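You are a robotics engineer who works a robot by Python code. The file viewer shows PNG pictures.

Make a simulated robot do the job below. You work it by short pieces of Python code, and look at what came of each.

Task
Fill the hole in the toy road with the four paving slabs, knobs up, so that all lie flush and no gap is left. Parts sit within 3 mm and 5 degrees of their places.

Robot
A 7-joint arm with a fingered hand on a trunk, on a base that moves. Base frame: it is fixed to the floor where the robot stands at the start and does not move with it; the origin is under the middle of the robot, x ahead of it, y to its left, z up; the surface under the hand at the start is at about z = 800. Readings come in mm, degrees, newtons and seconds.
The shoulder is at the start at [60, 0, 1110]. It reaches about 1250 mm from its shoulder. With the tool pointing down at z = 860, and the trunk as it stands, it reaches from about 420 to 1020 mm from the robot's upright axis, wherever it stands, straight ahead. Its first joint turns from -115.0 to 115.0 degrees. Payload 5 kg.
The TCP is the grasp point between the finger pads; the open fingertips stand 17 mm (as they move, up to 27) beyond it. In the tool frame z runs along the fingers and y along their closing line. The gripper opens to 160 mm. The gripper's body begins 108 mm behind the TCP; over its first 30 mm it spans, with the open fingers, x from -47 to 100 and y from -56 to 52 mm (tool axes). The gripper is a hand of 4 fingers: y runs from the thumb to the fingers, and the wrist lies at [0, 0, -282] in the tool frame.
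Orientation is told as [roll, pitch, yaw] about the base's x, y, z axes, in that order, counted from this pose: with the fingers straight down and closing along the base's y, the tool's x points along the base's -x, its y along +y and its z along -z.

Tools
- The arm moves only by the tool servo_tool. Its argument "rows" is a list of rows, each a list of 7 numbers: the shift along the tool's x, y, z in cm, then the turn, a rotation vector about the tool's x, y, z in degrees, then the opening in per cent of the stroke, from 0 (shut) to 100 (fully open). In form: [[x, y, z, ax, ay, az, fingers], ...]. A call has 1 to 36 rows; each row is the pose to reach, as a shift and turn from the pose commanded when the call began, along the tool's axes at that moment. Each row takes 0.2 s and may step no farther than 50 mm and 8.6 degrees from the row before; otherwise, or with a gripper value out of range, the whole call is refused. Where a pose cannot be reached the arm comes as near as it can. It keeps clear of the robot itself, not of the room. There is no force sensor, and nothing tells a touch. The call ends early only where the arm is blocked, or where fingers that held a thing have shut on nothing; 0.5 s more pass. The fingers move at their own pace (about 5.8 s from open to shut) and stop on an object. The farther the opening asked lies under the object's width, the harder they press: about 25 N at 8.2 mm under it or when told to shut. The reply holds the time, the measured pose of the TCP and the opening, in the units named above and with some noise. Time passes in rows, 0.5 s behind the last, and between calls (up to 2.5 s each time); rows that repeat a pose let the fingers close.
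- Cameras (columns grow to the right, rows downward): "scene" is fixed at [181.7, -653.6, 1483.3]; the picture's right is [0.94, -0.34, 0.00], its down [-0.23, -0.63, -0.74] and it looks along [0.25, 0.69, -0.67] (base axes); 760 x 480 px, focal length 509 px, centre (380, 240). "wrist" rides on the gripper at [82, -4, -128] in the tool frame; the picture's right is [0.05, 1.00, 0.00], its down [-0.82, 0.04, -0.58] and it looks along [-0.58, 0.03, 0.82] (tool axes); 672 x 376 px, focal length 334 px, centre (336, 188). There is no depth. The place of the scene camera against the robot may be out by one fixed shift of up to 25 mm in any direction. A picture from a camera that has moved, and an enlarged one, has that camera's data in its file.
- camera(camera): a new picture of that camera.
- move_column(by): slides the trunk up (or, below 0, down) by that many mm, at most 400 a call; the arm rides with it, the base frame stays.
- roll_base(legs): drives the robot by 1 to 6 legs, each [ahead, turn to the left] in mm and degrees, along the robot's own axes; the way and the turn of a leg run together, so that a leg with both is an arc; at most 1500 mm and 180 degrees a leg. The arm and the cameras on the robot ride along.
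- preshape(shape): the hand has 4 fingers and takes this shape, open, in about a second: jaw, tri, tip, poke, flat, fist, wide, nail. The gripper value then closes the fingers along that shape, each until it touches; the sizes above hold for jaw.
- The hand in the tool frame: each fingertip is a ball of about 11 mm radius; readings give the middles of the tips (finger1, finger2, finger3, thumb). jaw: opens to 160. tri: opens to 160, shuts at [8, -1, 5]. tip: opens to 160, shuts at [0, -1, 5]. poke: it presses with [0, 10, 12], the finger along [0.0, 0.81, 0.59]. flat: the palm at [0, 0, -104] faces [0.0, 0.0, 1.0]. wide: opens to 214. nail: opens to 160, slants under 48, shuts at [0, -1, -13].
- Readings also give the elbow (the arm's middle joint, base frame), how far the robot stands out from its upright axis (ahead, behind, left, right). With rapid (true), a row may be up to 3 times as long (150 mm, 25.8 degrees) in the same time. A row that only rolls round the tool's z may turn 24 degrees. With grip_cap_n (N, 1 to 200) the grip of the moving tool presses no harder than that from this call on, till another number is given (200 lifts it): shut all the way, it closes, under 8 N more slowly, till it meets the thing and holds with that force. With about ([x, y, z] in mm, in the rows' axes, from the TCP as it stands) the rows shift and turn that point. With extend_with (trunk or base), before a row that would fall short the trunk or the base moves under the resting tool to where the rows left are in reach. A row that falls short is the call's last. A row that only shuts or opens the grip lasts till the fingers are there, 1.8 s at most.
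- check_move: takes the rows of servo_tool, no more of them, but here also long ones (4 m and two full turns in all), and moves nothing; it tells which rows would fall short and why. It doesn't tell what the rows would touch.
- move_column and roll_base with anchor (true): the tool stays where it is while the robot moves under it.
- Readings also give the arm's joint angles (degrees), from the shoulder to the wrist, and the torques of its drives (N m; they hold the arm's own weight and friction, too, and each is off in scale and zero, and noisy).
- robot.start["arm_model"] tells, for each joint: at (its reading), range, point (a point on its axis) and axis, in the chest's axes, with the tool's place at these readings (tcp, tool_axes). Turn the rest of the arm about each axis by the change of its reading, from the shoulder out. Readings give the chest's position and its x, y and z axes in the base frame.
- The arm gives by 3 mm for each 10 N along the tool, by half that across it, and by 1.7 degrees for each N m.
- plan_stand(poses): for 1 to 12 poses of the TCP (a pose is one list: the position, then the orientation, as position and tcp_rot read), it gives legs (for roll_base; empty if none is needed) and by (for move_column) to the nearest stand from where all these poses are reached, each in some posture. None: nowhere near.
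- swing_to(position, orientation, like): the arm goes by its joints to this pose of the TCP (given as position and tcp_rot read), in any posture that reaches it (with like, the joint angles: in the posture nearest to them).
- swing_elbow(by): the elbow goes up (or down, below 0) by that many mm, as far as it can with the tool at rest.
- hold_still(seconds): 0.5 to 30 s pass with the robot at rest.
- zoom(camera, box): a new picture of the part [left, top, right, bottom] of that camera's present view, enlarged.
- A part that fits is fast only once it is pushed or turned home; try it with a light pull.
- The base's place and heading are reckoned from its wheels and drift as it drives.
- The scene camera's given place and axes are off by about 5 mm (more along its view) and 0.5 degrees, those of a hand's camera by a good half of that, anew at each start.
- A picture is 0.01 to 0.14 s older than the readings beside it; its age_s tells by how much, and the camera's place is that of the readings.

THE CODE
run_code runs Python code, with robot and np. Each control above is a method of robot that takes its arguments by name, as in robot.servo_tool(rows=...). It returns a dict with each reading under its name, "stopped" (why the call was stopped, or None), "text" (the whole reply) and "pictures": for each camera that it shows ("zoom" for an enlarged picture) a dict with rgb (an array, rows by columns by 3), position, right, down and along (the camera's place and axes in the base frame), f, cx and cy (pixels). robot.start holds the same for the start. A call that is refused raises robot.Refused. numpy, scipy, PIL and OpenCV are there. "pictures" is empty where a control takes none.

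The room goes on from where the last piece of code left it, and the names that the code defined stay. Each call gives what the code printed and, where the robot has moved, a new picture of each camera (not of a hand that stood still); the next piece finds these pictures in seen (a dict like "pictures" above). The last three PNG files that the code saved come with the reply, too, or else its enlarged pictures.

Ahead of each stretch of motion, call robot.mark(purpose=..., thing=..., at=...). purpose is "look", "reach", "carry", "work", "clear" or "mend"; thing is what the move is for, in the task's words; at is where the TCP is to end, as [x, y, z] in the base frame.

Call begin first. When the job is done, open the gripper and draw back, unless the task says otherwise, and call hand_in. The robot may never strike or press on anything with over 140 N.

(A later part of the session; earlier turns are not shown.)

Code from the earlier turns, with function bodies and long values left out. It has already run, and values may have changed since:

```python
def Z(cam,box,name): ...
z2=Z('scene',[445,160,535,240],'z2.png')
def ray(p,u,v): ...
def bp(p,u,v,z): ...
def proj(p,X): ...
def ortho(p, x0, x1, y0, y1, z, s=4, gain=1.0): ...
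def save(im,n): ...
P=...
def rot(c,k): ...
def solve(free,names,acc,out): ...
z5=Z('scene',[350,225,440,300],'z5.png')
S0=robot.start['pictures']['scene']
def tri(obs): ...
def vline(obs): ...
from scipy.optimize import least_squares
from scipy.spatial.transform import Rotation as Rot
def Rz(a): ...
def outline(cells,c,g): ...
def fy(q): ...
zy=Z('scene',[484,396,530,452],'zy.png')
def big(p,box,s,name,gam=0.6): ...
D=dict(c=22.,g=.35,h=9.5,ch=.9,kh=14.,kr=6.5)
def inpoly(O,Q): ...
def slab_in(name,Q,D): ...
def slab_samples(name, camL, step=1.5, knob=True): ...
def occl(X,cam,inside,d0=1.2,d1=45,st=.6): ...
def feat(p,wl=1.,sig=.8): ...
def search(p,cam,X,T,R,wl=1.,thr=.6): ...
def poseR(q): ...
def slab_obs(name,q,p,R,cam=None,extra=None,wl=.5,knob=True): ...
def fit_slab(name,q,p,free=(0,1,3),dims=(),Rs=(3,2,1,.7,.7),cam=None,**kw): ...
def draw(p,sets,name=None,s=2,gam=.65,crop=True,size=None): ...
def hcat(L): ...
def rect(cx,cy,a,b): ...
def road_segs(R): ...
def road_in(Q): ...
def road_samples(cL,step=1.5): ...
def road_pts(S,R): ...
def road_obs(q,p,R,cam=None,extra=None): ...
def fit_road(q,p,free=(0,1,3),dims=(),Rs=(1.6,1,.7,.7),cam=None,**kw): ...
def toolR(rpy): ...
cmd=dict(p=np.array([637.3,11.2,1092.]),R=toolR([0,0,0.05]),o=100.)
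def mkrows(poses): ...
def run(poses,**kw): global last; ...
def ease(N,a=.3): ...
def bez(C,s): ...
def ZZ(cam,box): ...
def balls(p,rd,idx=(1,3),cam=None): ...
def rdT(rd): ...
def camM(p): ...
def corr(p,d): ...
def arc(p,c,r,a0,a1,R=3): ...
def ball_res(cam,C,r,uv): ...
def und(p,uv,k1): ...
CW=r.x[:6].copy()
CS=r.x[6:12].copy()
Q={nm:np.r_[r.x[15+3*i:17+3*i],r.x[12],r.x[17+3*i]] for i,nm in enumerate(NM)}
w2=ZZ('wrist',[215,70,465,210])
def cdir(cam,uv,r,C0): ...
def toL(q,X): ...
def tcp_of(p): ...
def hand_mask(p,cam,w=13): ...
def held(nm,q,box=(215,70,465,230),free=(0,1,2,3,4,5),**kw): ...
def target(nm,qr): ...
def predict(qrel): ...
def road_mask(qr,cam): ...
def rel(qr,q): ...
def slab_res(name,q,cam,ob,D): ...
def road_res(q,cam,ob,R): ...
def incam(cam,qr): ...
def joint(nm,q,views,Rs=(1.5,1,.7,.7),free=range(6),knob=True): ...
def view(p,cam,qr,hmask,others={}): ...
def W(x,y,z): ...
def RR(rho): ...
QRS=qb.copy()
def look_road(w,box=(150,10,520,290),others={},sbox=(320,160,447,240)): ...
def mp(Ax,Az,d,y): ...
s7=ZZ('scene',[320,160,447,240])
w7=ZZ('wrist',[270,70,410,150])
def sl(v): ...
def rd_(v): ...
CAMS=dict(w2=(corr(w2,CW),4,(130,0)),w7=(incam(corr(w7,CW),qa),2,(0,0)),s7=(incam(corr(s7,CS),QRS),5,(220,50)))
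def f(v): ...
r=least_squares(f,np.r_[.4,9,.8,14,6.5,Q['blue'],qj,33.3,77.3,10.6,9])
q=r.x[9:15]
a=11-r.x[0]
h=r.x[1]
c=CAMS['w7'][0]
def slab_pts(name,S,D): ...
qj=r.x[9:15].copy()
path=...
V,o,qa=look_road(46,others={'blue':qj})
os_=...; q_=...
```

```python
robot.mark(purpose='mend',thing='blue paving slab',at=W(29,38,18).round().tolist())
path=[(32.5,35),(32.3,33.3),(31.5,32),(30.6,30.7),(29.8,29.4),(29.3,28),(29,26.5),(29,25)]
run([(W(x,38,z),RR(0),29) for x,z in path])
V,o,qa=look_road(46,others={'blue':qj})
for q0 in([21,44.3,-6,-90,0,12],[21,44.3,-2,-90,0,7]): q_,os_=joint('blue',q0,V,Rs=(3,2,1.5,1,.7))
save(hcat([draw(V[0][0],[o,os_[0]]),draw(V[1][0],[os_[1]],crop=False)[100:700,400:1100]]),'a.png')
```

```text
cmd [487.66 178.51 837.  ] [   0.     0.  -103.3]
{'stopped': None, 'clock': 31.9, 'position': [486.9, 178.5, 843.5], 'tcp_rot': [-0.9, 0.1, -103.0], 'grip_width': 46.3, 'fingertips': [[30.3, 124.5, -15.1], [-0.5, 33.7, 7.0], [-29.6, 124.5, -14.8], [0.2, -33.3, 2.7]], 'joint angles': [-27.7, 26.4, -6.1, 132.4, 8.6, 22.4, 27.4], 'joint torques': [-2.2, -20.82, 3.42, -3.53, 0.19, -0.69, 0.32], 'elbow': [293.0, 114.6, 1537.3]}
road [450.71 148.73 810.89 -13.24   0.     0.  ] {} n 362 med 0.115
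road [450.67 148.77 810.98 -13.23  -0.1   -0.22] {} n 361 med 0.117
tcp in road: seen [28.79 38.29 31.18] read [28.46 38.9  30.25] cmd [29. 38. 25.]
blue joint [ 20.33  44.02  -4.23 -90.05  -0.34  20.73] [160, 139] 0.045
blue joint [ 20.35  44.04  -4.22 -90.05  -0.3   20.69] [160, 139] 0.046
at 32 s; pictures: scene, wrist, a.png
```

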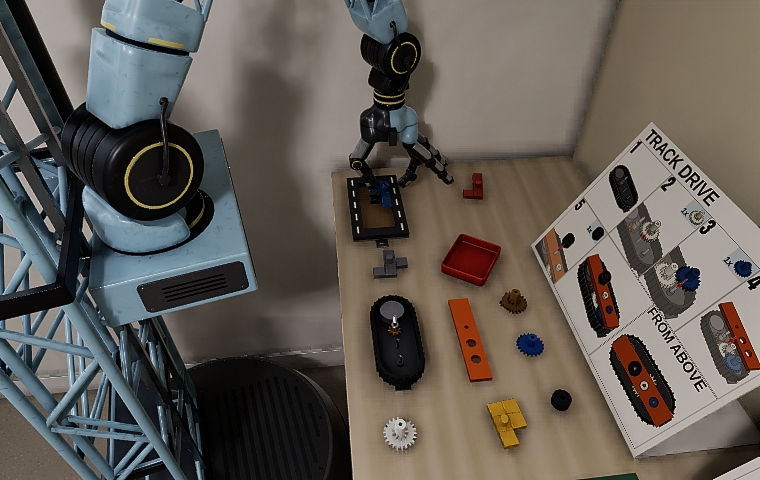

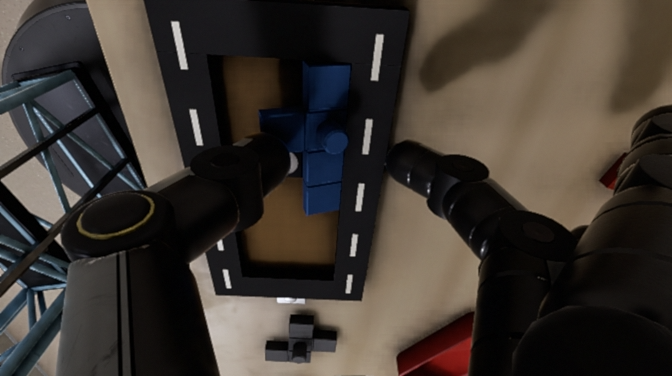

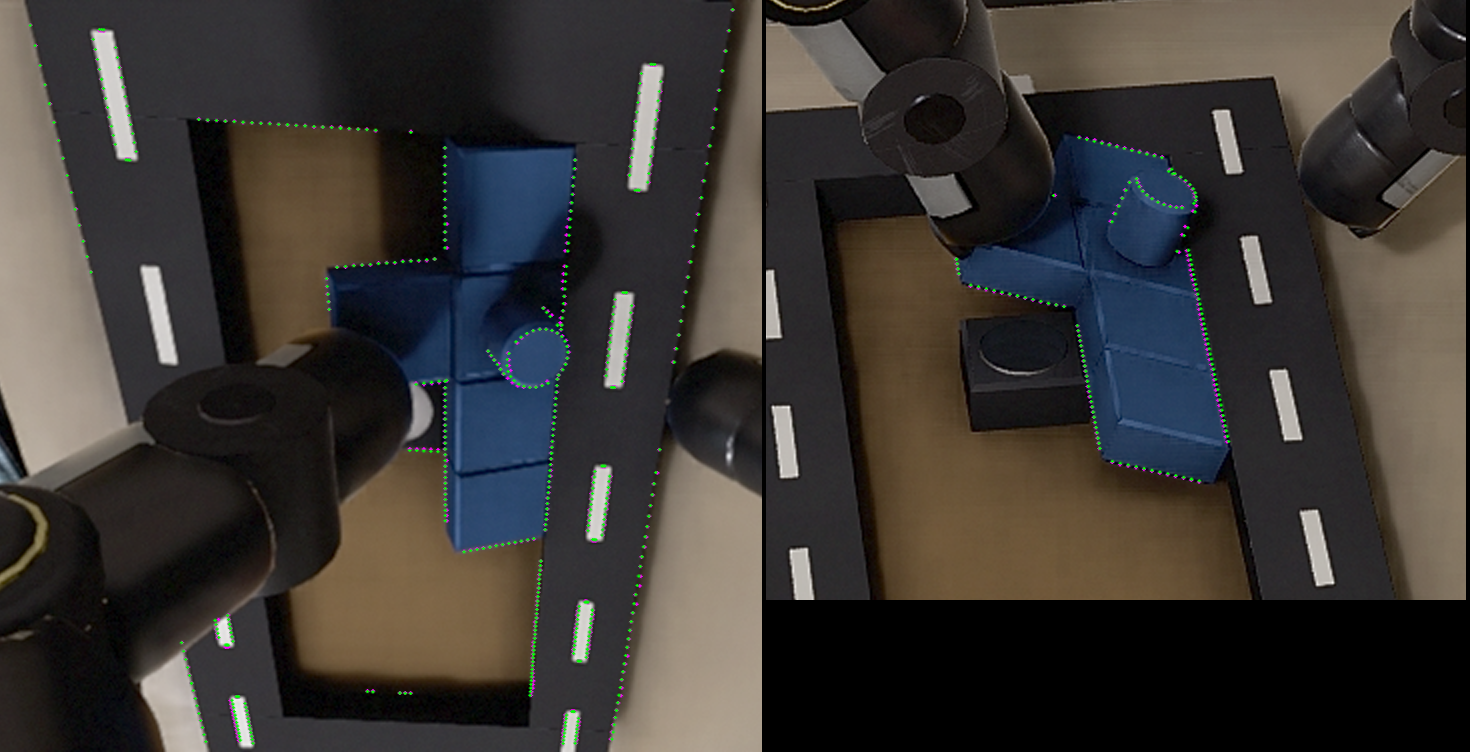

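```python
qj=q_
run([(W(x,38,z),RR(0),29) for x,z in[(28.6,24.7),(28.2,24.4),(27.8,24.1),(27.4,23.8),(27,23.5)]])
V,o,qa=look_road(46,others={'blue':qj})
for q0 in([21,44.3,-6,-90,0,12],qj): q_,os_=joint('blue',q0,V,Rs=(3,2,1.5,1,.7))
save(hcat([draw(V[0][0],[o,os_[0]]),draw(V[1][0],[os_[1]],crop=False)[100:700,400:1100]]),'a.png')
```

```text
cmd [485.72 178.97 835.5 ] [   0.     0.  -103.3]
{'stopped': None, 'clock': 33.5, 'position': [484.7, 178.4, 834.4], 'tcp_rot': [-0.2, 0.0, -103.2], 'grip_width': 46.9, 'fingertips': [[30.3, 124.5, -15.1], [-0.5, 33.7, 7.0], [-29.6, 124.5, -14.8], [0.3, -39.0, 4.3]], 'joint angles': [-28.4, 27.0, -6.4, 133.2, 8.5, 20.4, 27.9], 'joint torques': [-1.61, -28.49, 1.39, -5.88, -0.18, -0.17, 0.31], 'elbow': [294.9, 121.3, 1534.8]}
road [451.25 148.07 810.82 -13.3    0.     0.  ] {} n 330 med 0.101
road [451.17 148.15 811.01 -13.29  -0.18  -0.44] {} n 329 med 0.111
tcp in road: seen [26.51 37.97 23.21] read [26.78 38.07 22.38] cmd [27.  38.  23.5]
blue joint [ 21.61  41.39 -11.31 -89.8   -0.43   7.9 ] [117, 63] 0.086
blue joint [ 21.83  41.94  -8.94 -89.78   1.79   4.55] [154, 88] 0.114
at 33 s; pictures: scene, wrist, a.png
```

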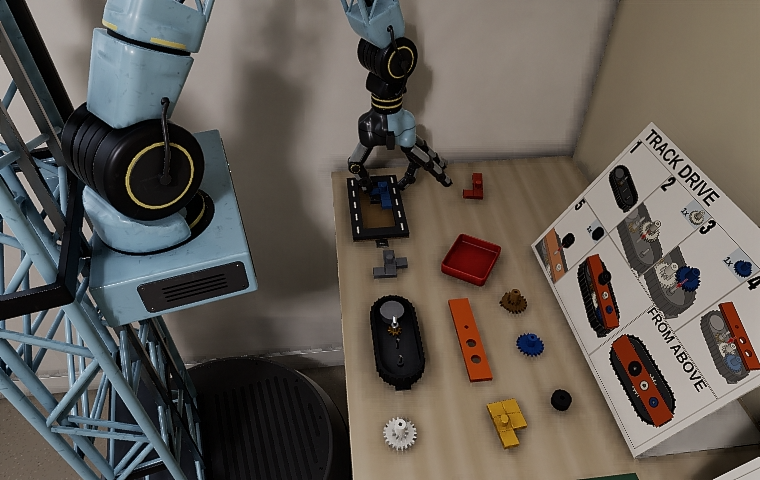

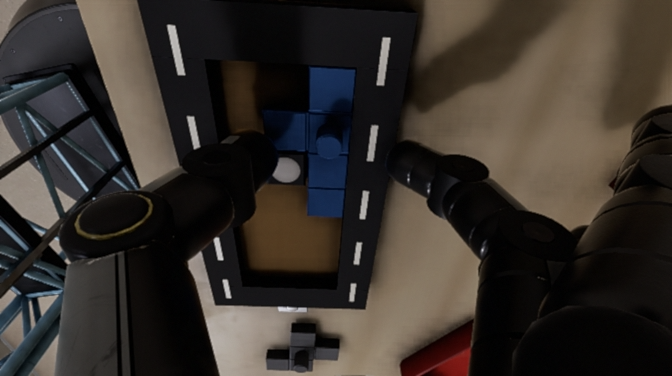

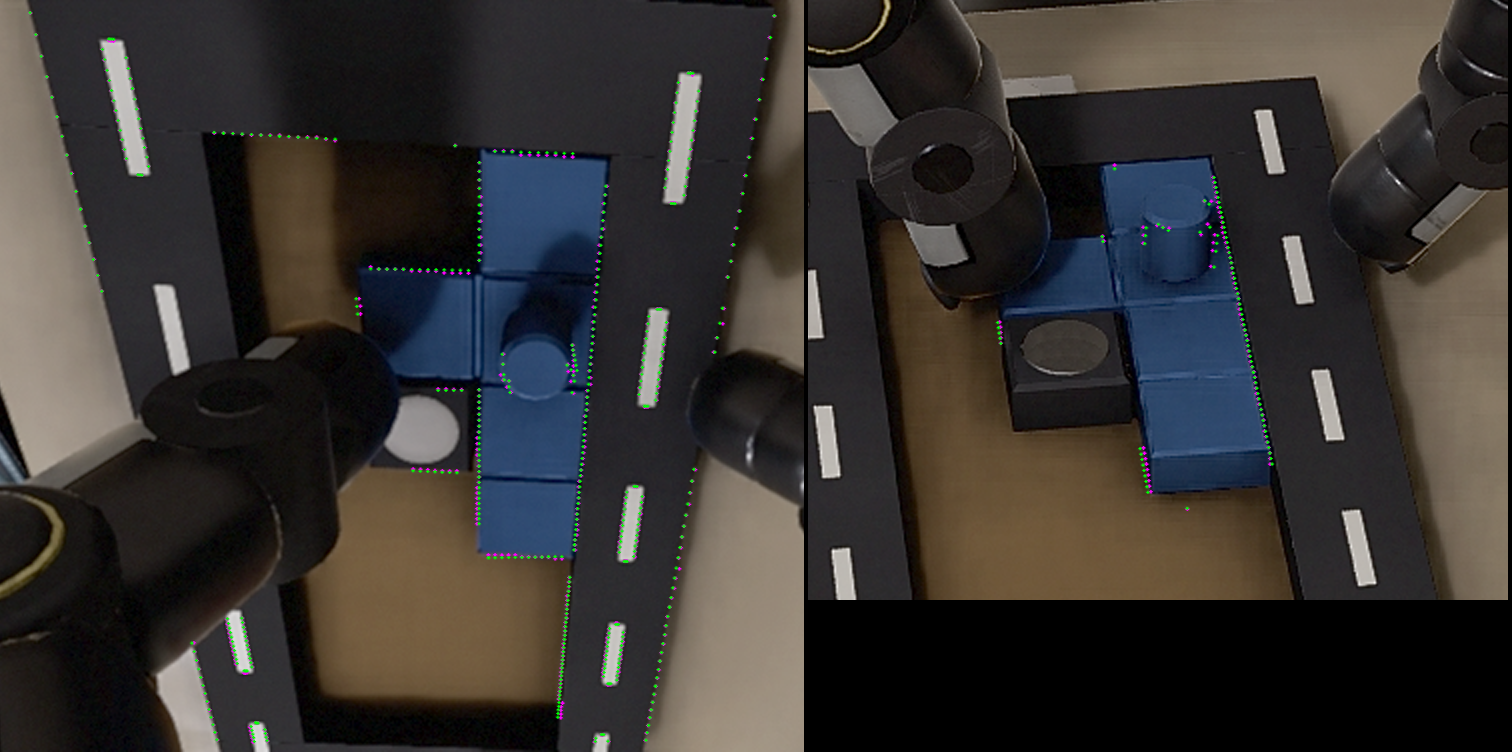

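```python
qB,os_=joint('blue',[22,44,-9,-90,0,0],V,Rs=(1.2,1,.7))
def mark_pts(p,X): return (proj(corr(p,CS),np.array(X,float)),None)
st=ZZ('scene',[410,218,537,298]);draw(st,[],'a.png',crop=False)
sy=ZZ('scene',[480,320,600,450]);draw(sy,[],'b.png',crop=False)
sk=ZZ('scene',[350,280,500,400]);draw(sk,[],'c.png',crop=False)
for nm,p in(('grey',z5),('yellow',zy),('red',z2)): Q[nm],_=fit_slab(nm,np.r_[Q[nm][:2],799.3,Q[nm][3]],p,cam=corr(p,CS))
```

```text
blue joint [ 22.32  43.23  -9.47 -90.28  -0.27   0.6 ] [163, 111] 0.093
grey [418.71 -21.97 799.3  -15.1 ] {} n 171 med 0.099
yellow [ 455.4  -375.86  799.3    -6.9 ] {} n 168 med 0.131
red [683.8  130.8  799.3  -26.51] {} n 182 med 0.073
at 33 s; pictures: a.png, b.png, c.png
```

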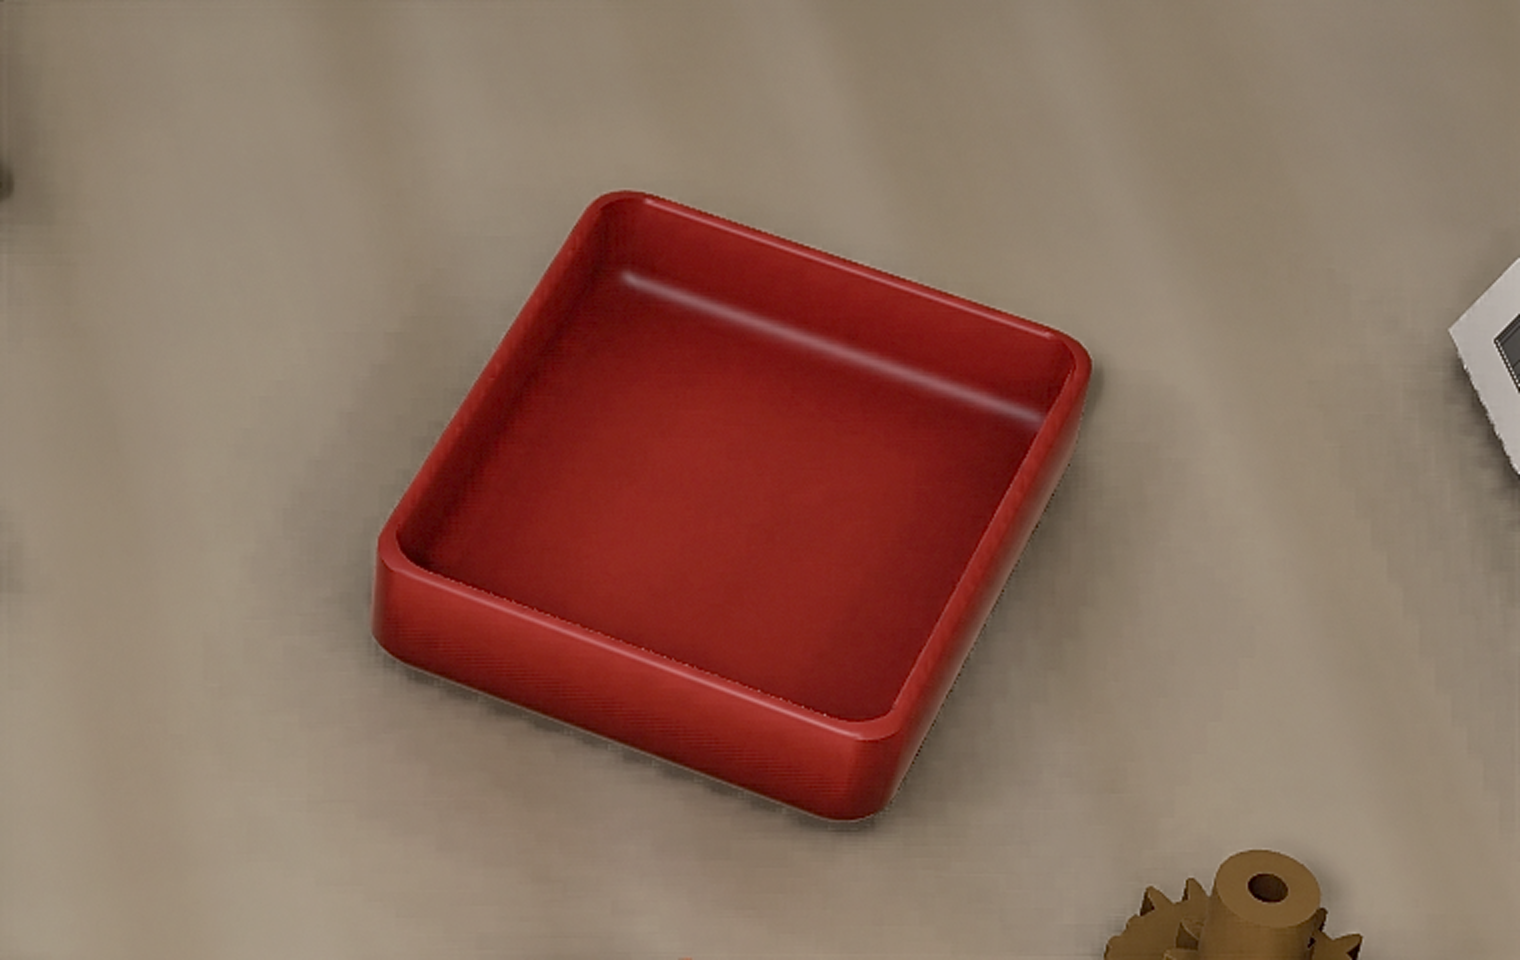

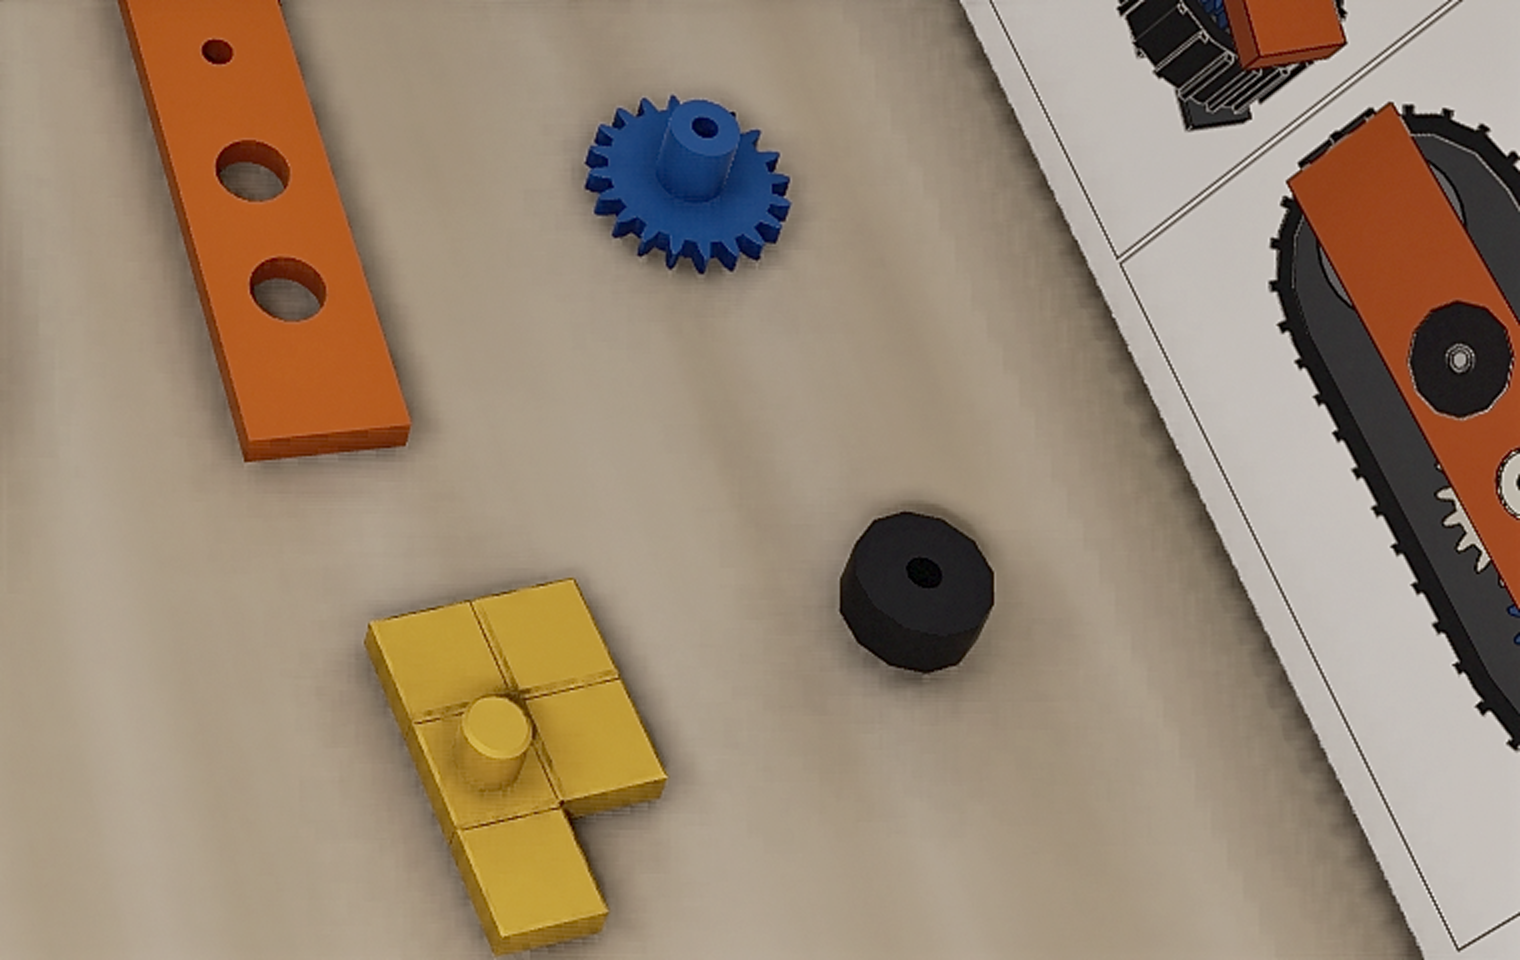

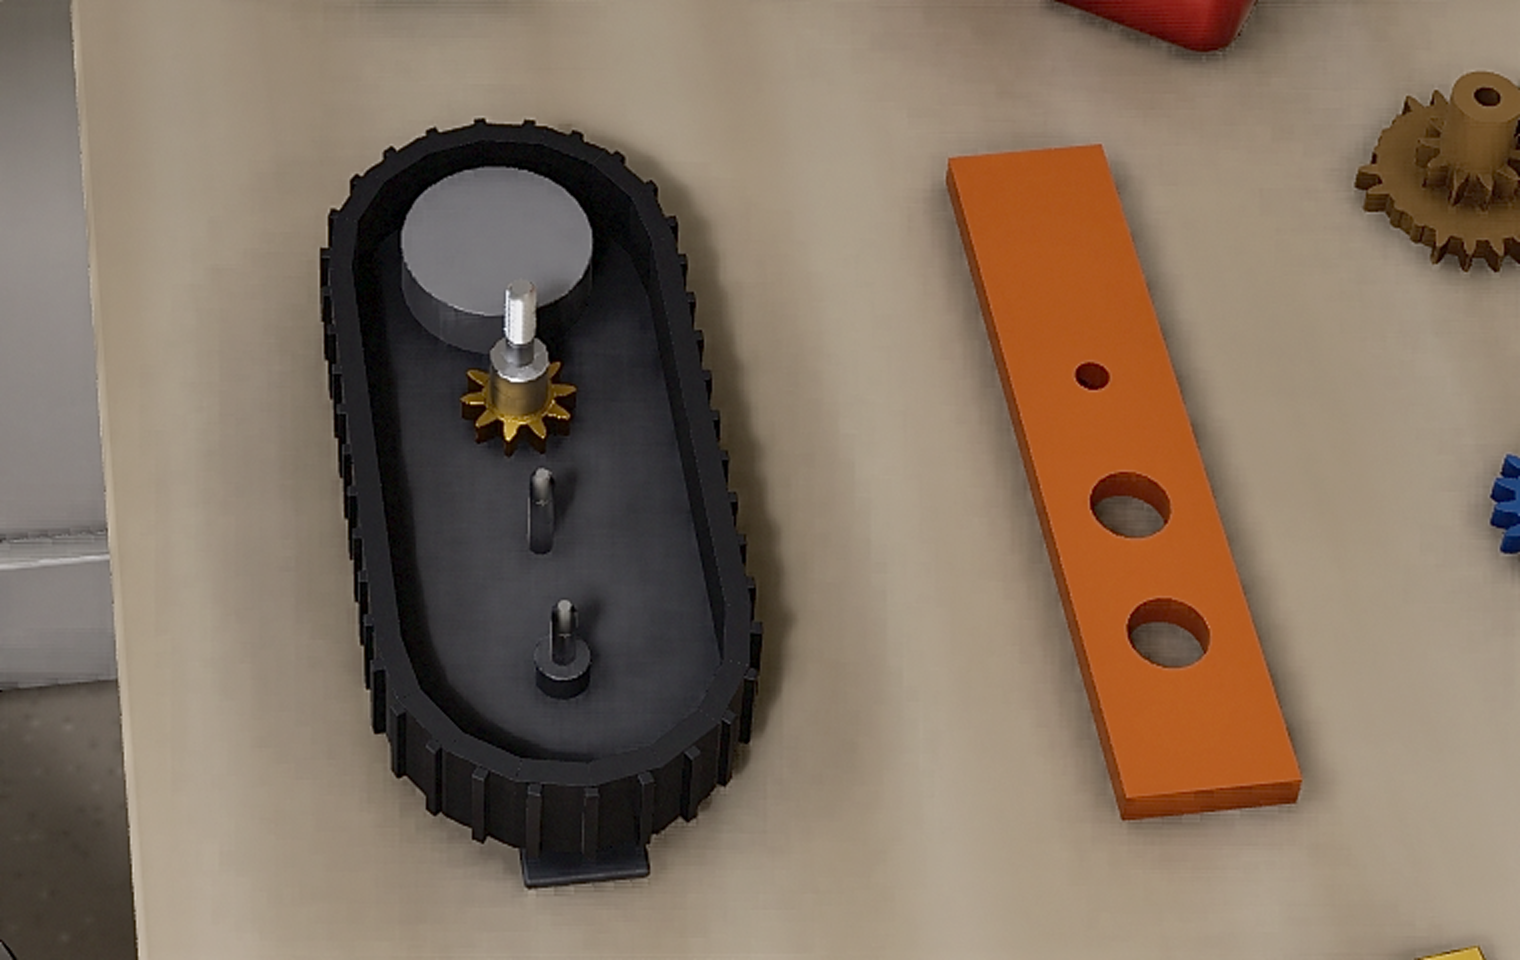

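```python
def height(p,b,t):
    c=corr(p,CS);X=bp(c,b[0]/2,b[1]/2,799.5);zs=np.arange(0,90,.25)
    e=np.linalg.norm(proj(c,X+np.outer(zs,[0,0,1]))-np.array(t)/2,axis=1);return X.round(),zs[e.argmin()]
print('tray',height(st,(600,735),(607,630)),height(st,(845,821),(862,728)))
print([bp(corr(st,CS),u/2,v/2,823).round() for u,v in[(378,552),(610,190),(1092,350),(880,738)]])
print('spacer',height(sy,(925,673),(937,636)),bp(corr(sy,CS),924/2,572/2,814))
print('bluegear',height(sy,(686,196),(705,127)))
print('shaft',height(sk,(519,435),(520,286)),'track',height(sk,(562,853),(562,785)))
print('plate',height(sk,(1124,821),(1126,795)))
```

```text
tray (array([ 527., -100.,  800.]), np.float64(22.75)) (array([ 553., -128.,  800.]), np.float64(20.25))
[array([500., -73., 823.]), array([570., -10., 823.]), array([624., -70., 823.]), array([ 553., -133.,  823.])]
spacer (array([ 549., -385.,  800.]), np.float64(13.25)) [ 553.55217067 -372.63187752  814.        ]
bluegear (array([ 566., -272.,  800.]), np.float64(24.25))
shaft (array([ 370., -175.,  800.]), np.float64(48.0)) track (array([ 343., -269.,  800.]), np.float64(23.0))
plate (array([ 446., -298.,  800.]), np.float64(8.75))
at 33 s; pictures: none, as the robot has not moved
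```

```python
PP=np.array([1.,0,6.])
def grasp_pos(q,R,hh=10.5): return q[:3]+[0,0,9+hh]-R@PP
def slerp(Ra,Rb,s): return Rot.from_rotvec(s*Rot.from_matrix(Rb@Ra.T).as_rotvec()).as_matrix()@Ra
Rg=toolR([4.5,0,-108]);pg=grasp_pos(Q['grey'],Rg)+[0,0,.7]
robot.mark(purpose='reach',thing='grey paving slab',at=pg.round().tolist())
N=11;s=ease(N,.45);p0=cmd['p'];Ra=cmd['R'];pe=pg+[0,0,20]
pts=bez([p0,p0+[0,0,55],pe+[0,0,40],pe],s)
run([(pts[i],slerp(Ra,Rg,s[i]),29 if i<3 else 15) for i in range(N)])
def look_slab(nm,q,w,free=(0,1,2,3),box=(205,45,475,235),Rs=(3,2,1,.7,.7)):
    p=ZZ('wrist',box);c=corr(p,CW);q,o=fit_slab(nm,np.r_[q,0,0][:6],p,free=free,cam=c,extra=hand_mask(p,c,w),Rs=Rs)
    t,R=tcp_of(p);print(' tcp',t.round(2),'tcp-cmd',(t-cmd['p']).round(2),'pinch point - knob foot',(t+R@PP-q[:3]-poseR(q)@[0,0,9]).round(2));return p,q,o
pw,q,o=look_slab('grey',Q['grey'],24);draw(pw,[o],'a.png',crop=False);
```

```text
cmd [417.95 -22.77 845.48] [   4.5    0.  -108. ]
{'stopped': None, 'clock': 35.6, 'position': [431.8, 14.6, 870.5], 'tcp_rot': [3.2, -0.1, -107.2], 'grip_width': 23.9, 'fingertips': [[30.5, 122.4, -12.0], [0.0, 22.0, 6.9], [-29.8, 124.1, -14.8], [0.2, -25.0, 3.7]], 'joint angles': [-12.6, 16.1, -10.1, 146.6, 6.2, 14.7, 14.1], 'joint torques': [-1.71, -20.27, 1.88, -6.06, -0.11, -0.16, 0.24], 'elbow': [238.8, 32.5, 1580.4]}
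grey [418.9  -20.46 798.76 -15.28   0.     0.  ] {} n 124 med 0.093
 tcp [433.04  16.6  869.27] tcp-cmd [15.09 39.38 23.78] pinch point - knob foot [14.75 37.9  55.51]
at 36 s; pictures: scene, wrist, a.png
```

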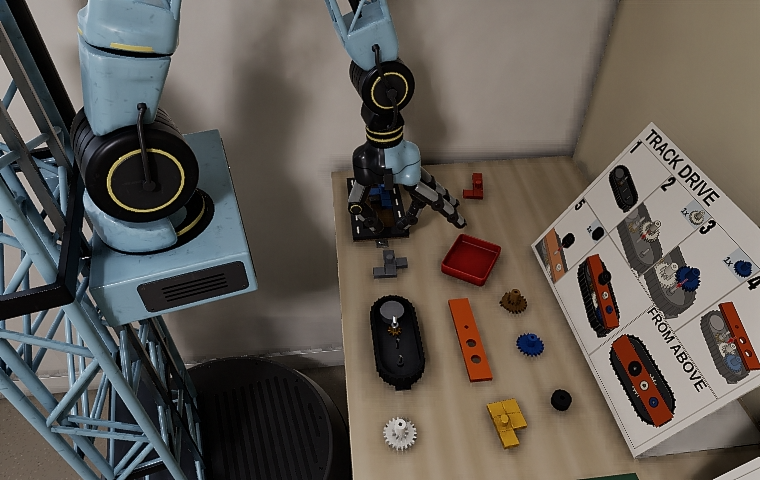

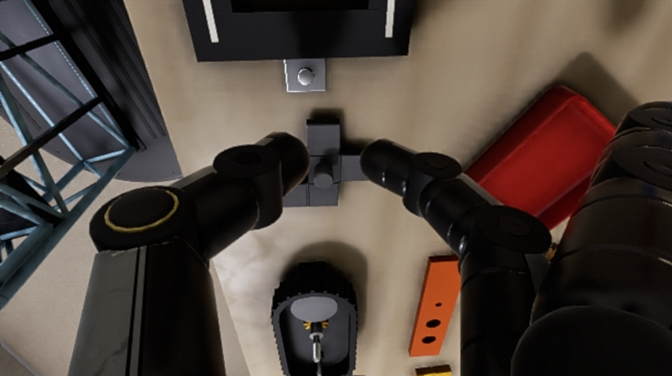

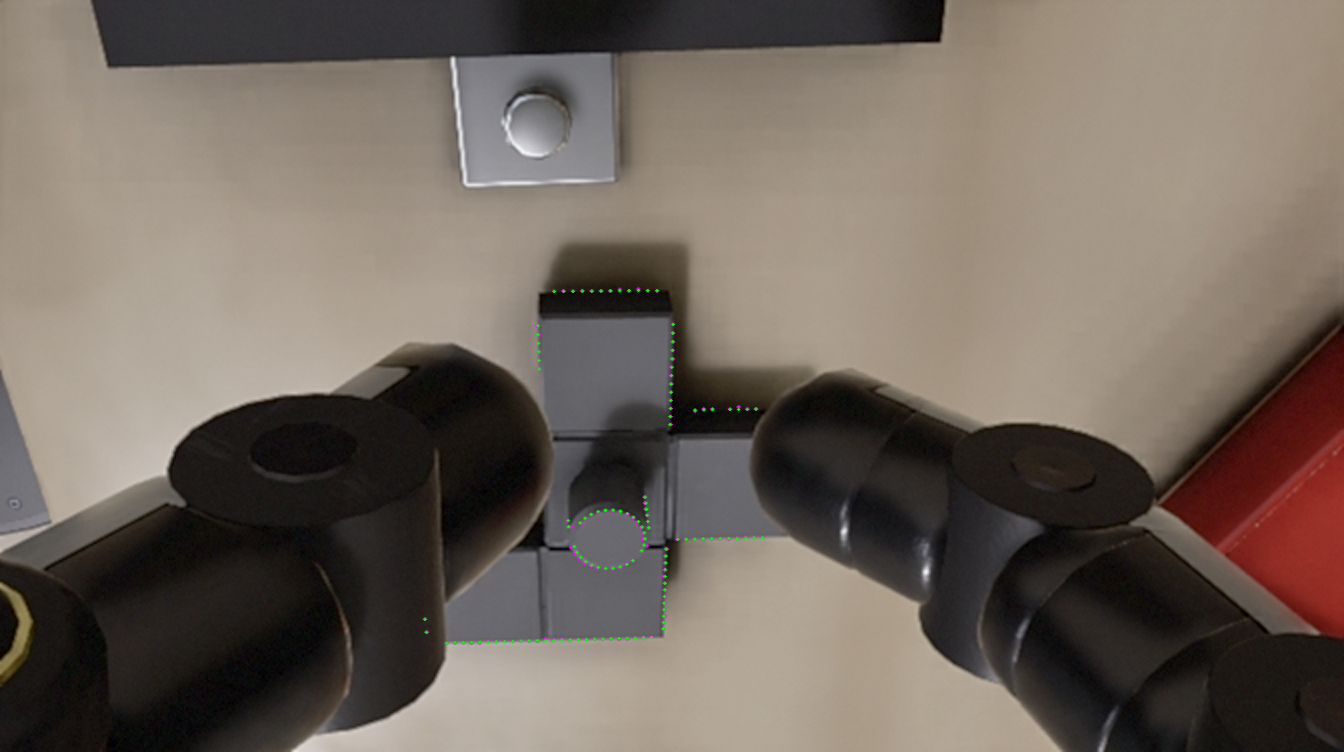

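```python
print(last['text'])
t,R=tcp_of(pw);cmd.update(p=(t+np.array(last['position']))/2,R=R);Q['grey']=np.array([419.,-20.3,799.2,-15.25])
pg=grasp_pos(Q['grey'],Rg)+[0,0,.7]
print(robot.check_move(rows=np.round(mkrows([(pg+[0,0,20],Rg,15),(pg,Rg,15)]),3).tolist())['text'])
PL=[[*pg,4.5,0,-108],[*(pg+[0,0,40]),4.5,0,-100],[*W(0,-22,17),4.5,0,-16],[455,-376,826,4.5,0,-75],[*W(0,-66,17),4.5,0,8],[*W(0,-66,60),4.5,0,8],[683,130,824,3,0,-130],[*W(-22,44,17),3,0,63],[*W(-22,44,50),3,0,63]]
print(robot.plan_stand(poses=np.round(PL,1).tolist()))
```

```text
clock: 35.6
position: [431.8, 14.6, 870.5]
tcp_rot: [3.2, -0.1, -107.2]
grip_width: 23.9
shape: tip
fingertips: [[30.5, 122.4, -12.0], [0.0, 22.0, 6.9], [-29.8, 124.1, -14.8], [0.2, -25.0, 3.7]]
joint angles: [-12.6, 16.1, -10.1, 146.6, 6.2, 14.7, 14.1]
joint torques: [-1.71, -20.27, 1.88, -6.06, -0.11, -0.16, 0.24]
elbow: [238.8, 32.5, 1580.4]
out of reach, approached as far as the arm can: row 8 (row 8: joint 4 at its end (1 is at the shoulder); short by 22.0 mm and 1.0 degrees)
joints allow a turn about the tool's z of: [220.0, -260.0]
trunk travel left (down, up): [-465.0, 525.0]
robot x, y, heading: [3.8, -0.3, 0.2]
stands out: [574.0, 310.0, 350.0, 350.0]
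chest position: [-0.0, -0.9, 1110.0]
chest axes: [[1.0, 0.0001, 0.0], [-0.0001, 1.0, 0.0], [0.0, 0.0, 1.0]]
would fall short: row 1, 2 (row 1: joint 4 at its end (1 is at the shoulder); short by 42.0 mm and 2.0 degrees; the last pose is in reach with the trunk moved by -150.0 mm; with extend_with the robot looks for a place from which the rows are in reach)
fingertips at the last pose, as now bent (base frame): [[543.0, -30.0, 847.0], [440.0, -28.0, 821.0], [526.0, -87.0, 850.0], [395.0, -14.0, 819.0]]
{'stopped': None, 'text': 'legs: [[-75.0, 0.0]]\nby: 0.0', 'legs': [[-75.0, 0.0]], 'by': 0.0, 'pictures': {}}
at 36 s; pictures: scene, wrist
```

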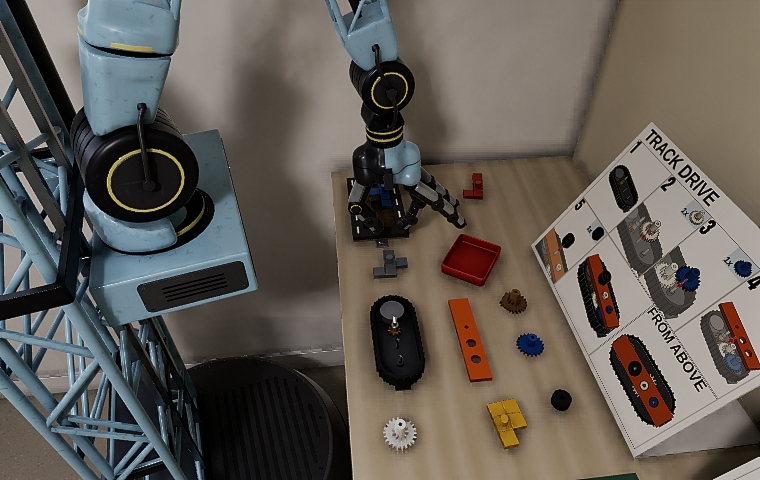

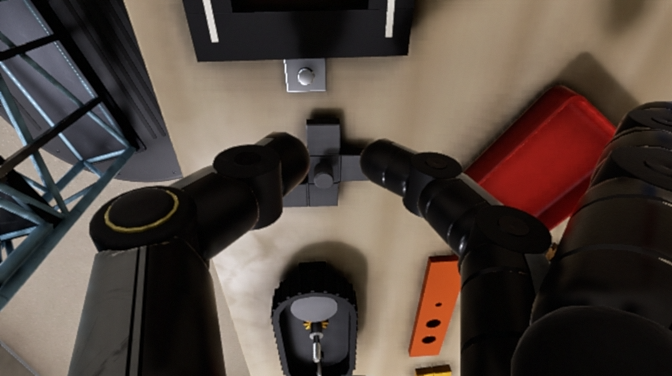

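```python
c=corr(S0,CS)
for z in(940,970,1000,1020): print(z,bp(c,250,256,z).round(),bp(c,219,130,z).round())
tR=Rz(-13.3)@[1,0,0]
print('table edge',bp(c,332,172,800),bp(c,352,478,800),bp(c,332,172,800)@tR)
print('floor seen behind',bp(c,0,450,0),bp(c,0,400,0))
```

```text
940 [175. -61. 940.] [174. 336. 940.]
970 [175. -94. 970.] [174. 281. 970.]
1000 [ 175. -127. 1000.] [ 174.  226. 1000.]
1020 [ 175. -149. 1020.] [ 174.  189. 1020.]
table edge [398.99354363 308.59880556 800.        ] [ 234.18814601 -373.13812022  800.        ] 317.2990129210271
floor seen behind [-657.73744026  387.76543393    0.        ] [-687.81004614  573.13761396   -0.        ]
at 36 s; pictures: none, as the robot has not moved
```

```python
robot.mark(purpose='reach',thing='grey paving slab',at=pg.round().tolist())
last=robot.move_column(by=-180,anchor=True);print(last['text'])
pw,q,o=look_slab('grey',Q['grey'],24)
t,R=tcp_of(pw);cmd.update(p=(2*t+np.array(last['position']))/3,R=R)
def chk(poses): print(robot.check_move(rows=np.round(mkrows(poses),3).tolist())['text'])
chk([(pg+[0,0,20],Rg,15),(pg,Rg,15),(pg+[0,0,35],Rg,15),(W(0,-22,50),toolR([4.5,0,-16]),15),(W(0,-22,17),toolR([4.5,0,-16]),15)])
chk([(cmd['p'],cmd['R'],15)])
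print([(t+R@np.array(a)).round(1) for a in last['fingertips']])
```

```text
clock: 38.9
position: [432.1, 14.9, 870.7]
tcp_rot: [3.3, -0.2, -107.2]
grip_width: 24.0
shape: tip
fingertips: [[30.5, 125.3, -15.0], [0.0, 22.0, 6.9], [-30.0, 125.1, -15.1], [0.2, -25.0, 3.7]]
joint angles: [-17.3, -6.5, -13.2, 138.7, -4.0, 44.7, 24.1]
joint torques: [-1.39, -11.19, 2.55, -11.82, -0.08, -0.34, 0.24]
elbow: [49.4, -12.6, 1431.5]
trunk travel left (down, up): [-285.0, 705.0]
robot x, y, heading: [3.8, -0.3, 0.2]
stands out: [577.0, 310.0, 350.0, 350.0]
chest position: [0.0, 0.2, 929.2]
chest axes: [[1.0, 0.0, 0.0], [0.0, 1.0, 0.0], [0.0, 0.0, 1.0]]
grey [418.91 -20.28 798.8  -15.26   0.     0.  ] {} n 125 med 0.106
 tcp [433.35  16.89 869.38] tcp-cmd [ 0.93  1.29 -0.5 ] pinch point - knob foot [15.06 38.01 55.59]
every row is in reach
fingertips at the last pose, as now bent (base frame): [[450.0, 252.0, 854.0], [451.0, 147.0, 825.0], [507.0, 236.0, 854.0], [438.0, 102.0, 823.0]]
every row is in reach
fingertips at the last pose, as now bent (base frame): [[560.0, 7.0, 892.0], [454.0, 8.0, 865.0], [542.0, -50.0, 892.0], [409.0, 22.0, 864.0]]
[array([561.1,   9.5, 891.5]), array([454.7,  10.3, 863.8]), array([543.1, -48.2, 891.8]), array([409.8,  24.4, 864.2])]
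at 39 s; pictures: scene, wrist, 091_zoom.png
```

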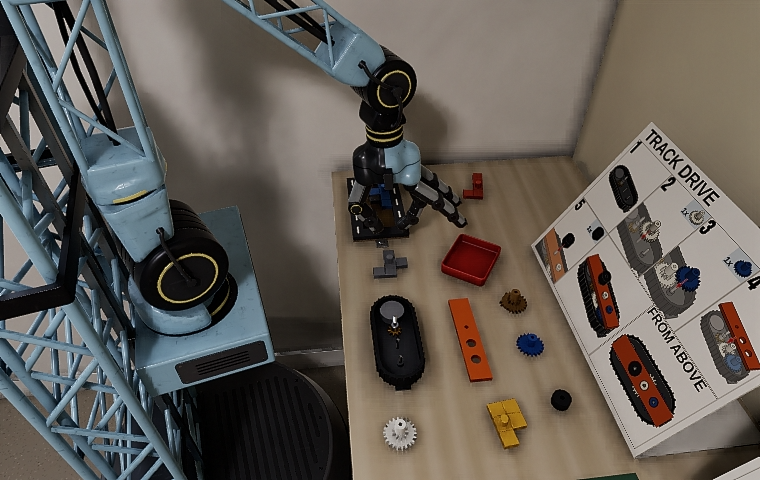

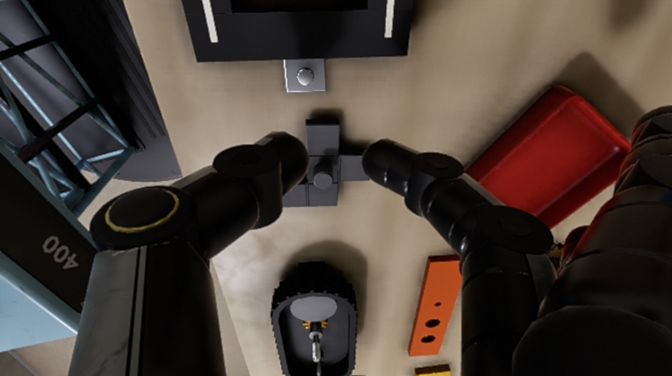

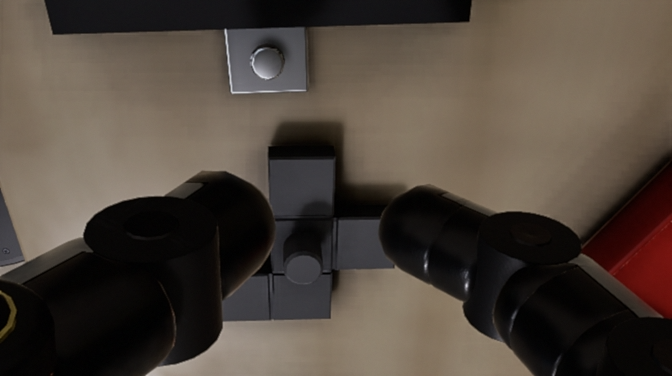

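```python
cmd.update(p=t.copy(),R=R);Q['grey']=q[:4].copy()
pg=grasp_pos(Q['grey'],Rg);pe=pg+[0,0,1.8]
N=8;s=ease(N,.5);p0=cmd['p'];Ra=cmd['R'];pts=bez([p0,pe+[0,0,35],pe+[0,0,22],pe],s)
run([(pts[i],slerp(Ra,Rg,min(1,s[i]*1.3)),15) for i in range(N)])
pw,q,o=look_slab('grey',Q['grey'],24);draw(pw,[o],'a.png',crop=False)
ps=ZZ('scene',[340,215,467,295]);draw(ps,[],'b.png',crop=False);
```

```text
cmd [418.15 -21.09 826.08] [   4.5    0.  -108. ]
{'stopped': None, 'clock': 40.8, 'position': [416.9, -23.8, 826.1], 'tcp_rot': [4.7, -0.1, -108.0], 'grip_width': 24.1, 'fingertips': [[30.5, 125.3, -15.0], [0.0, 22.0, 6.9], [-30.0, 125.1, -15.1], [0.2, -25.0, 3.7]], 'joint angles': [-14.5, -4.7, -16.5, 144.1, -4.5, 36.0, 19.4], 'joint torques': [-1.82, -11.77, 2.96, -10.23, -0.18, -0.29, 0.3], 'elbow': [64.3, -12.9, 1430.1]}
grey [419.36 -21.52 798.43 -15.17   0.     0.  ] {} n 145 med 0.102
 tcp [418.98 -22.38 825.81] tcp-cmd [ 0.83 -1.29 -0.27] pinch point - knob foot [ 0.39 -0.06 12.4 ]
at 41 s; pictures: scene, wrist, a.png, b.png
```

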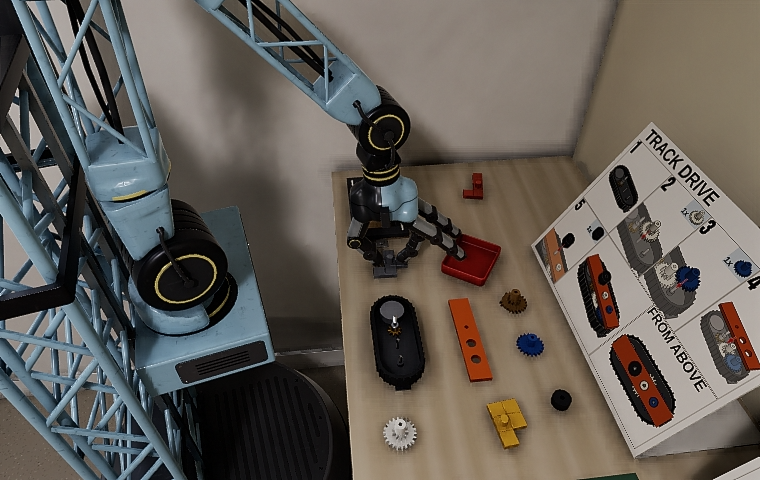

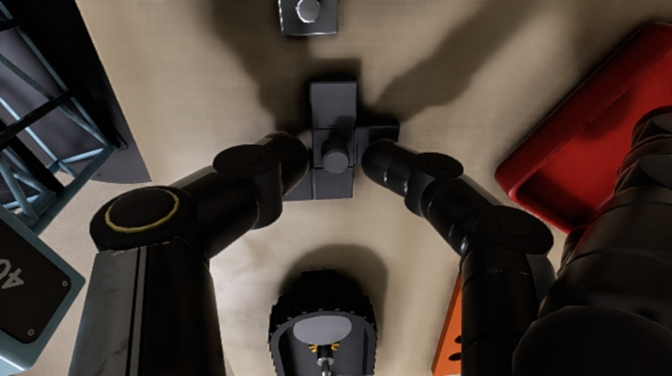

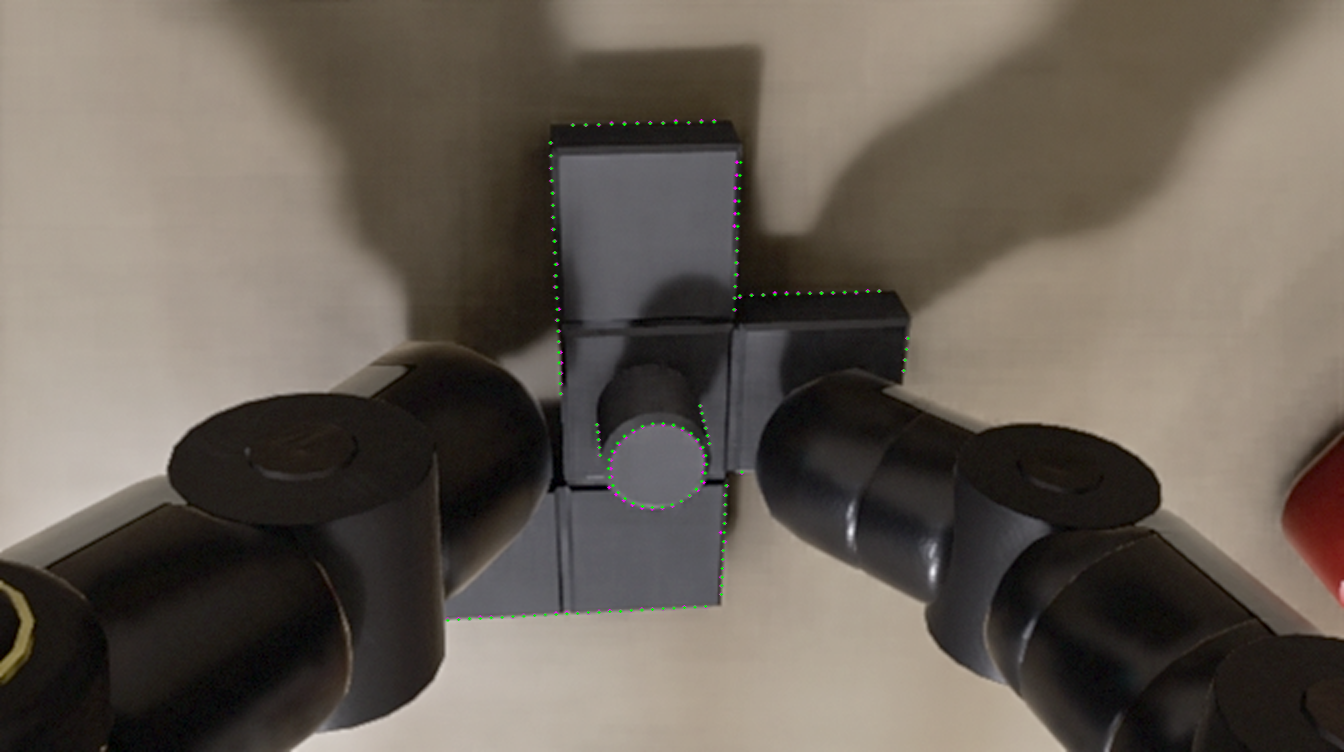

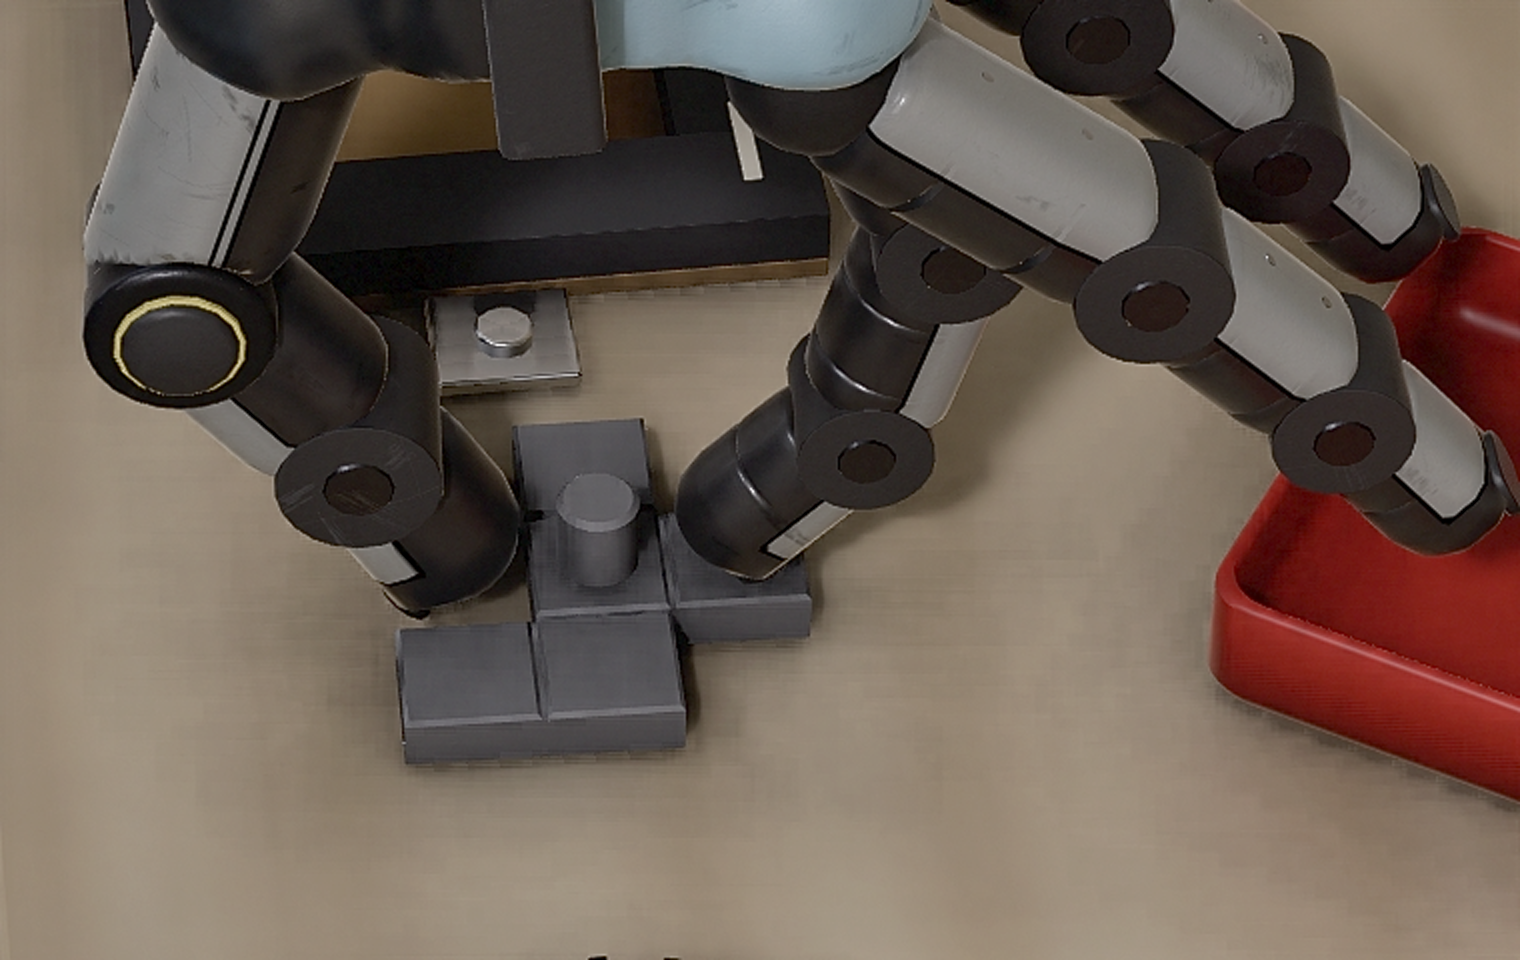

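```python
def ball_obs(p,cam,C,r,toward,span=(-60,60),R=4):
    c=proj(cam,C);rp=r*cam['f']/((C-cam['position'])@cam['along']);d=proj(cam,toward)-c;a=np.degrees(np.arctan2(d[1],d[0]))
    return arc(p,c,rp,a+span[0],a+span[1],R)
def tri_balls(nm,pw,q,ps,w=24,spans=(((-45,30),(-30,60)),((-55,55),(-55,35)))):
    cw=corr(pw,CW);cs=corr(ps,CS);t,R=tcp_of(pw)
    qs,o=fit_slab(nm,np.r_[q[:2],799.3,q[3]],ps,cam=cs,extra=hand_mask(pw,cs,w));a=incam(cw,q);b=incam(cs,qs);dw=[];ds=[o];out=[]
    for (c,r_),(sw,ss) in zip([([1,-w/2-13,5],13),([1,w/2+11,7],11)],spans):
        C=toL(q,t+R@c);C0=C.copy();tw=toL(q,t+R@PP)
        for RR_ in(6,3):
            u1=ball_obs(pw,a,C,r_,tw,sw,RR_);u2=ball_obs(ps,b,C,r_,tw,ss,RR_)
            r=least_squares(lambda C:np.r_[ball_res(a,C,r_,u1),ball_res(b,C,r_,u2)],C,loss='cauchy',f_scale=.3);C=r.x
        print('ball',r_,C.round(2),'model',C0.round(2),np.median(abs(r.fun)).round(2));dw.append((u1,None));ds.append((u2,None));out.append(C)
    d=out[1]-out[0];print('line offset from knob axis',(out[0][0]*d[1]-out[0][1]*d[0])/np.hypot(*d[:2]))
    save(hcat([draw(pw,dw,s=3),draw(ps,ds,s=3)]),'c.png');return out
tri_balls('grey',pw,q,ps);
```

```text
grey [418.63 -21.81 799.3  -15.05] {} n 146 med 0.077
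ball 13 [-25.75   0.43  18.97] model [-24.57   1.25  20.36] 0.05
ball 11 [23.26 -1.9  21.26] model [23.37 -1.06 22.28] 0.1
line offset from knob axis 0.7936844639166226
at 41 s; pictures: c.png
```

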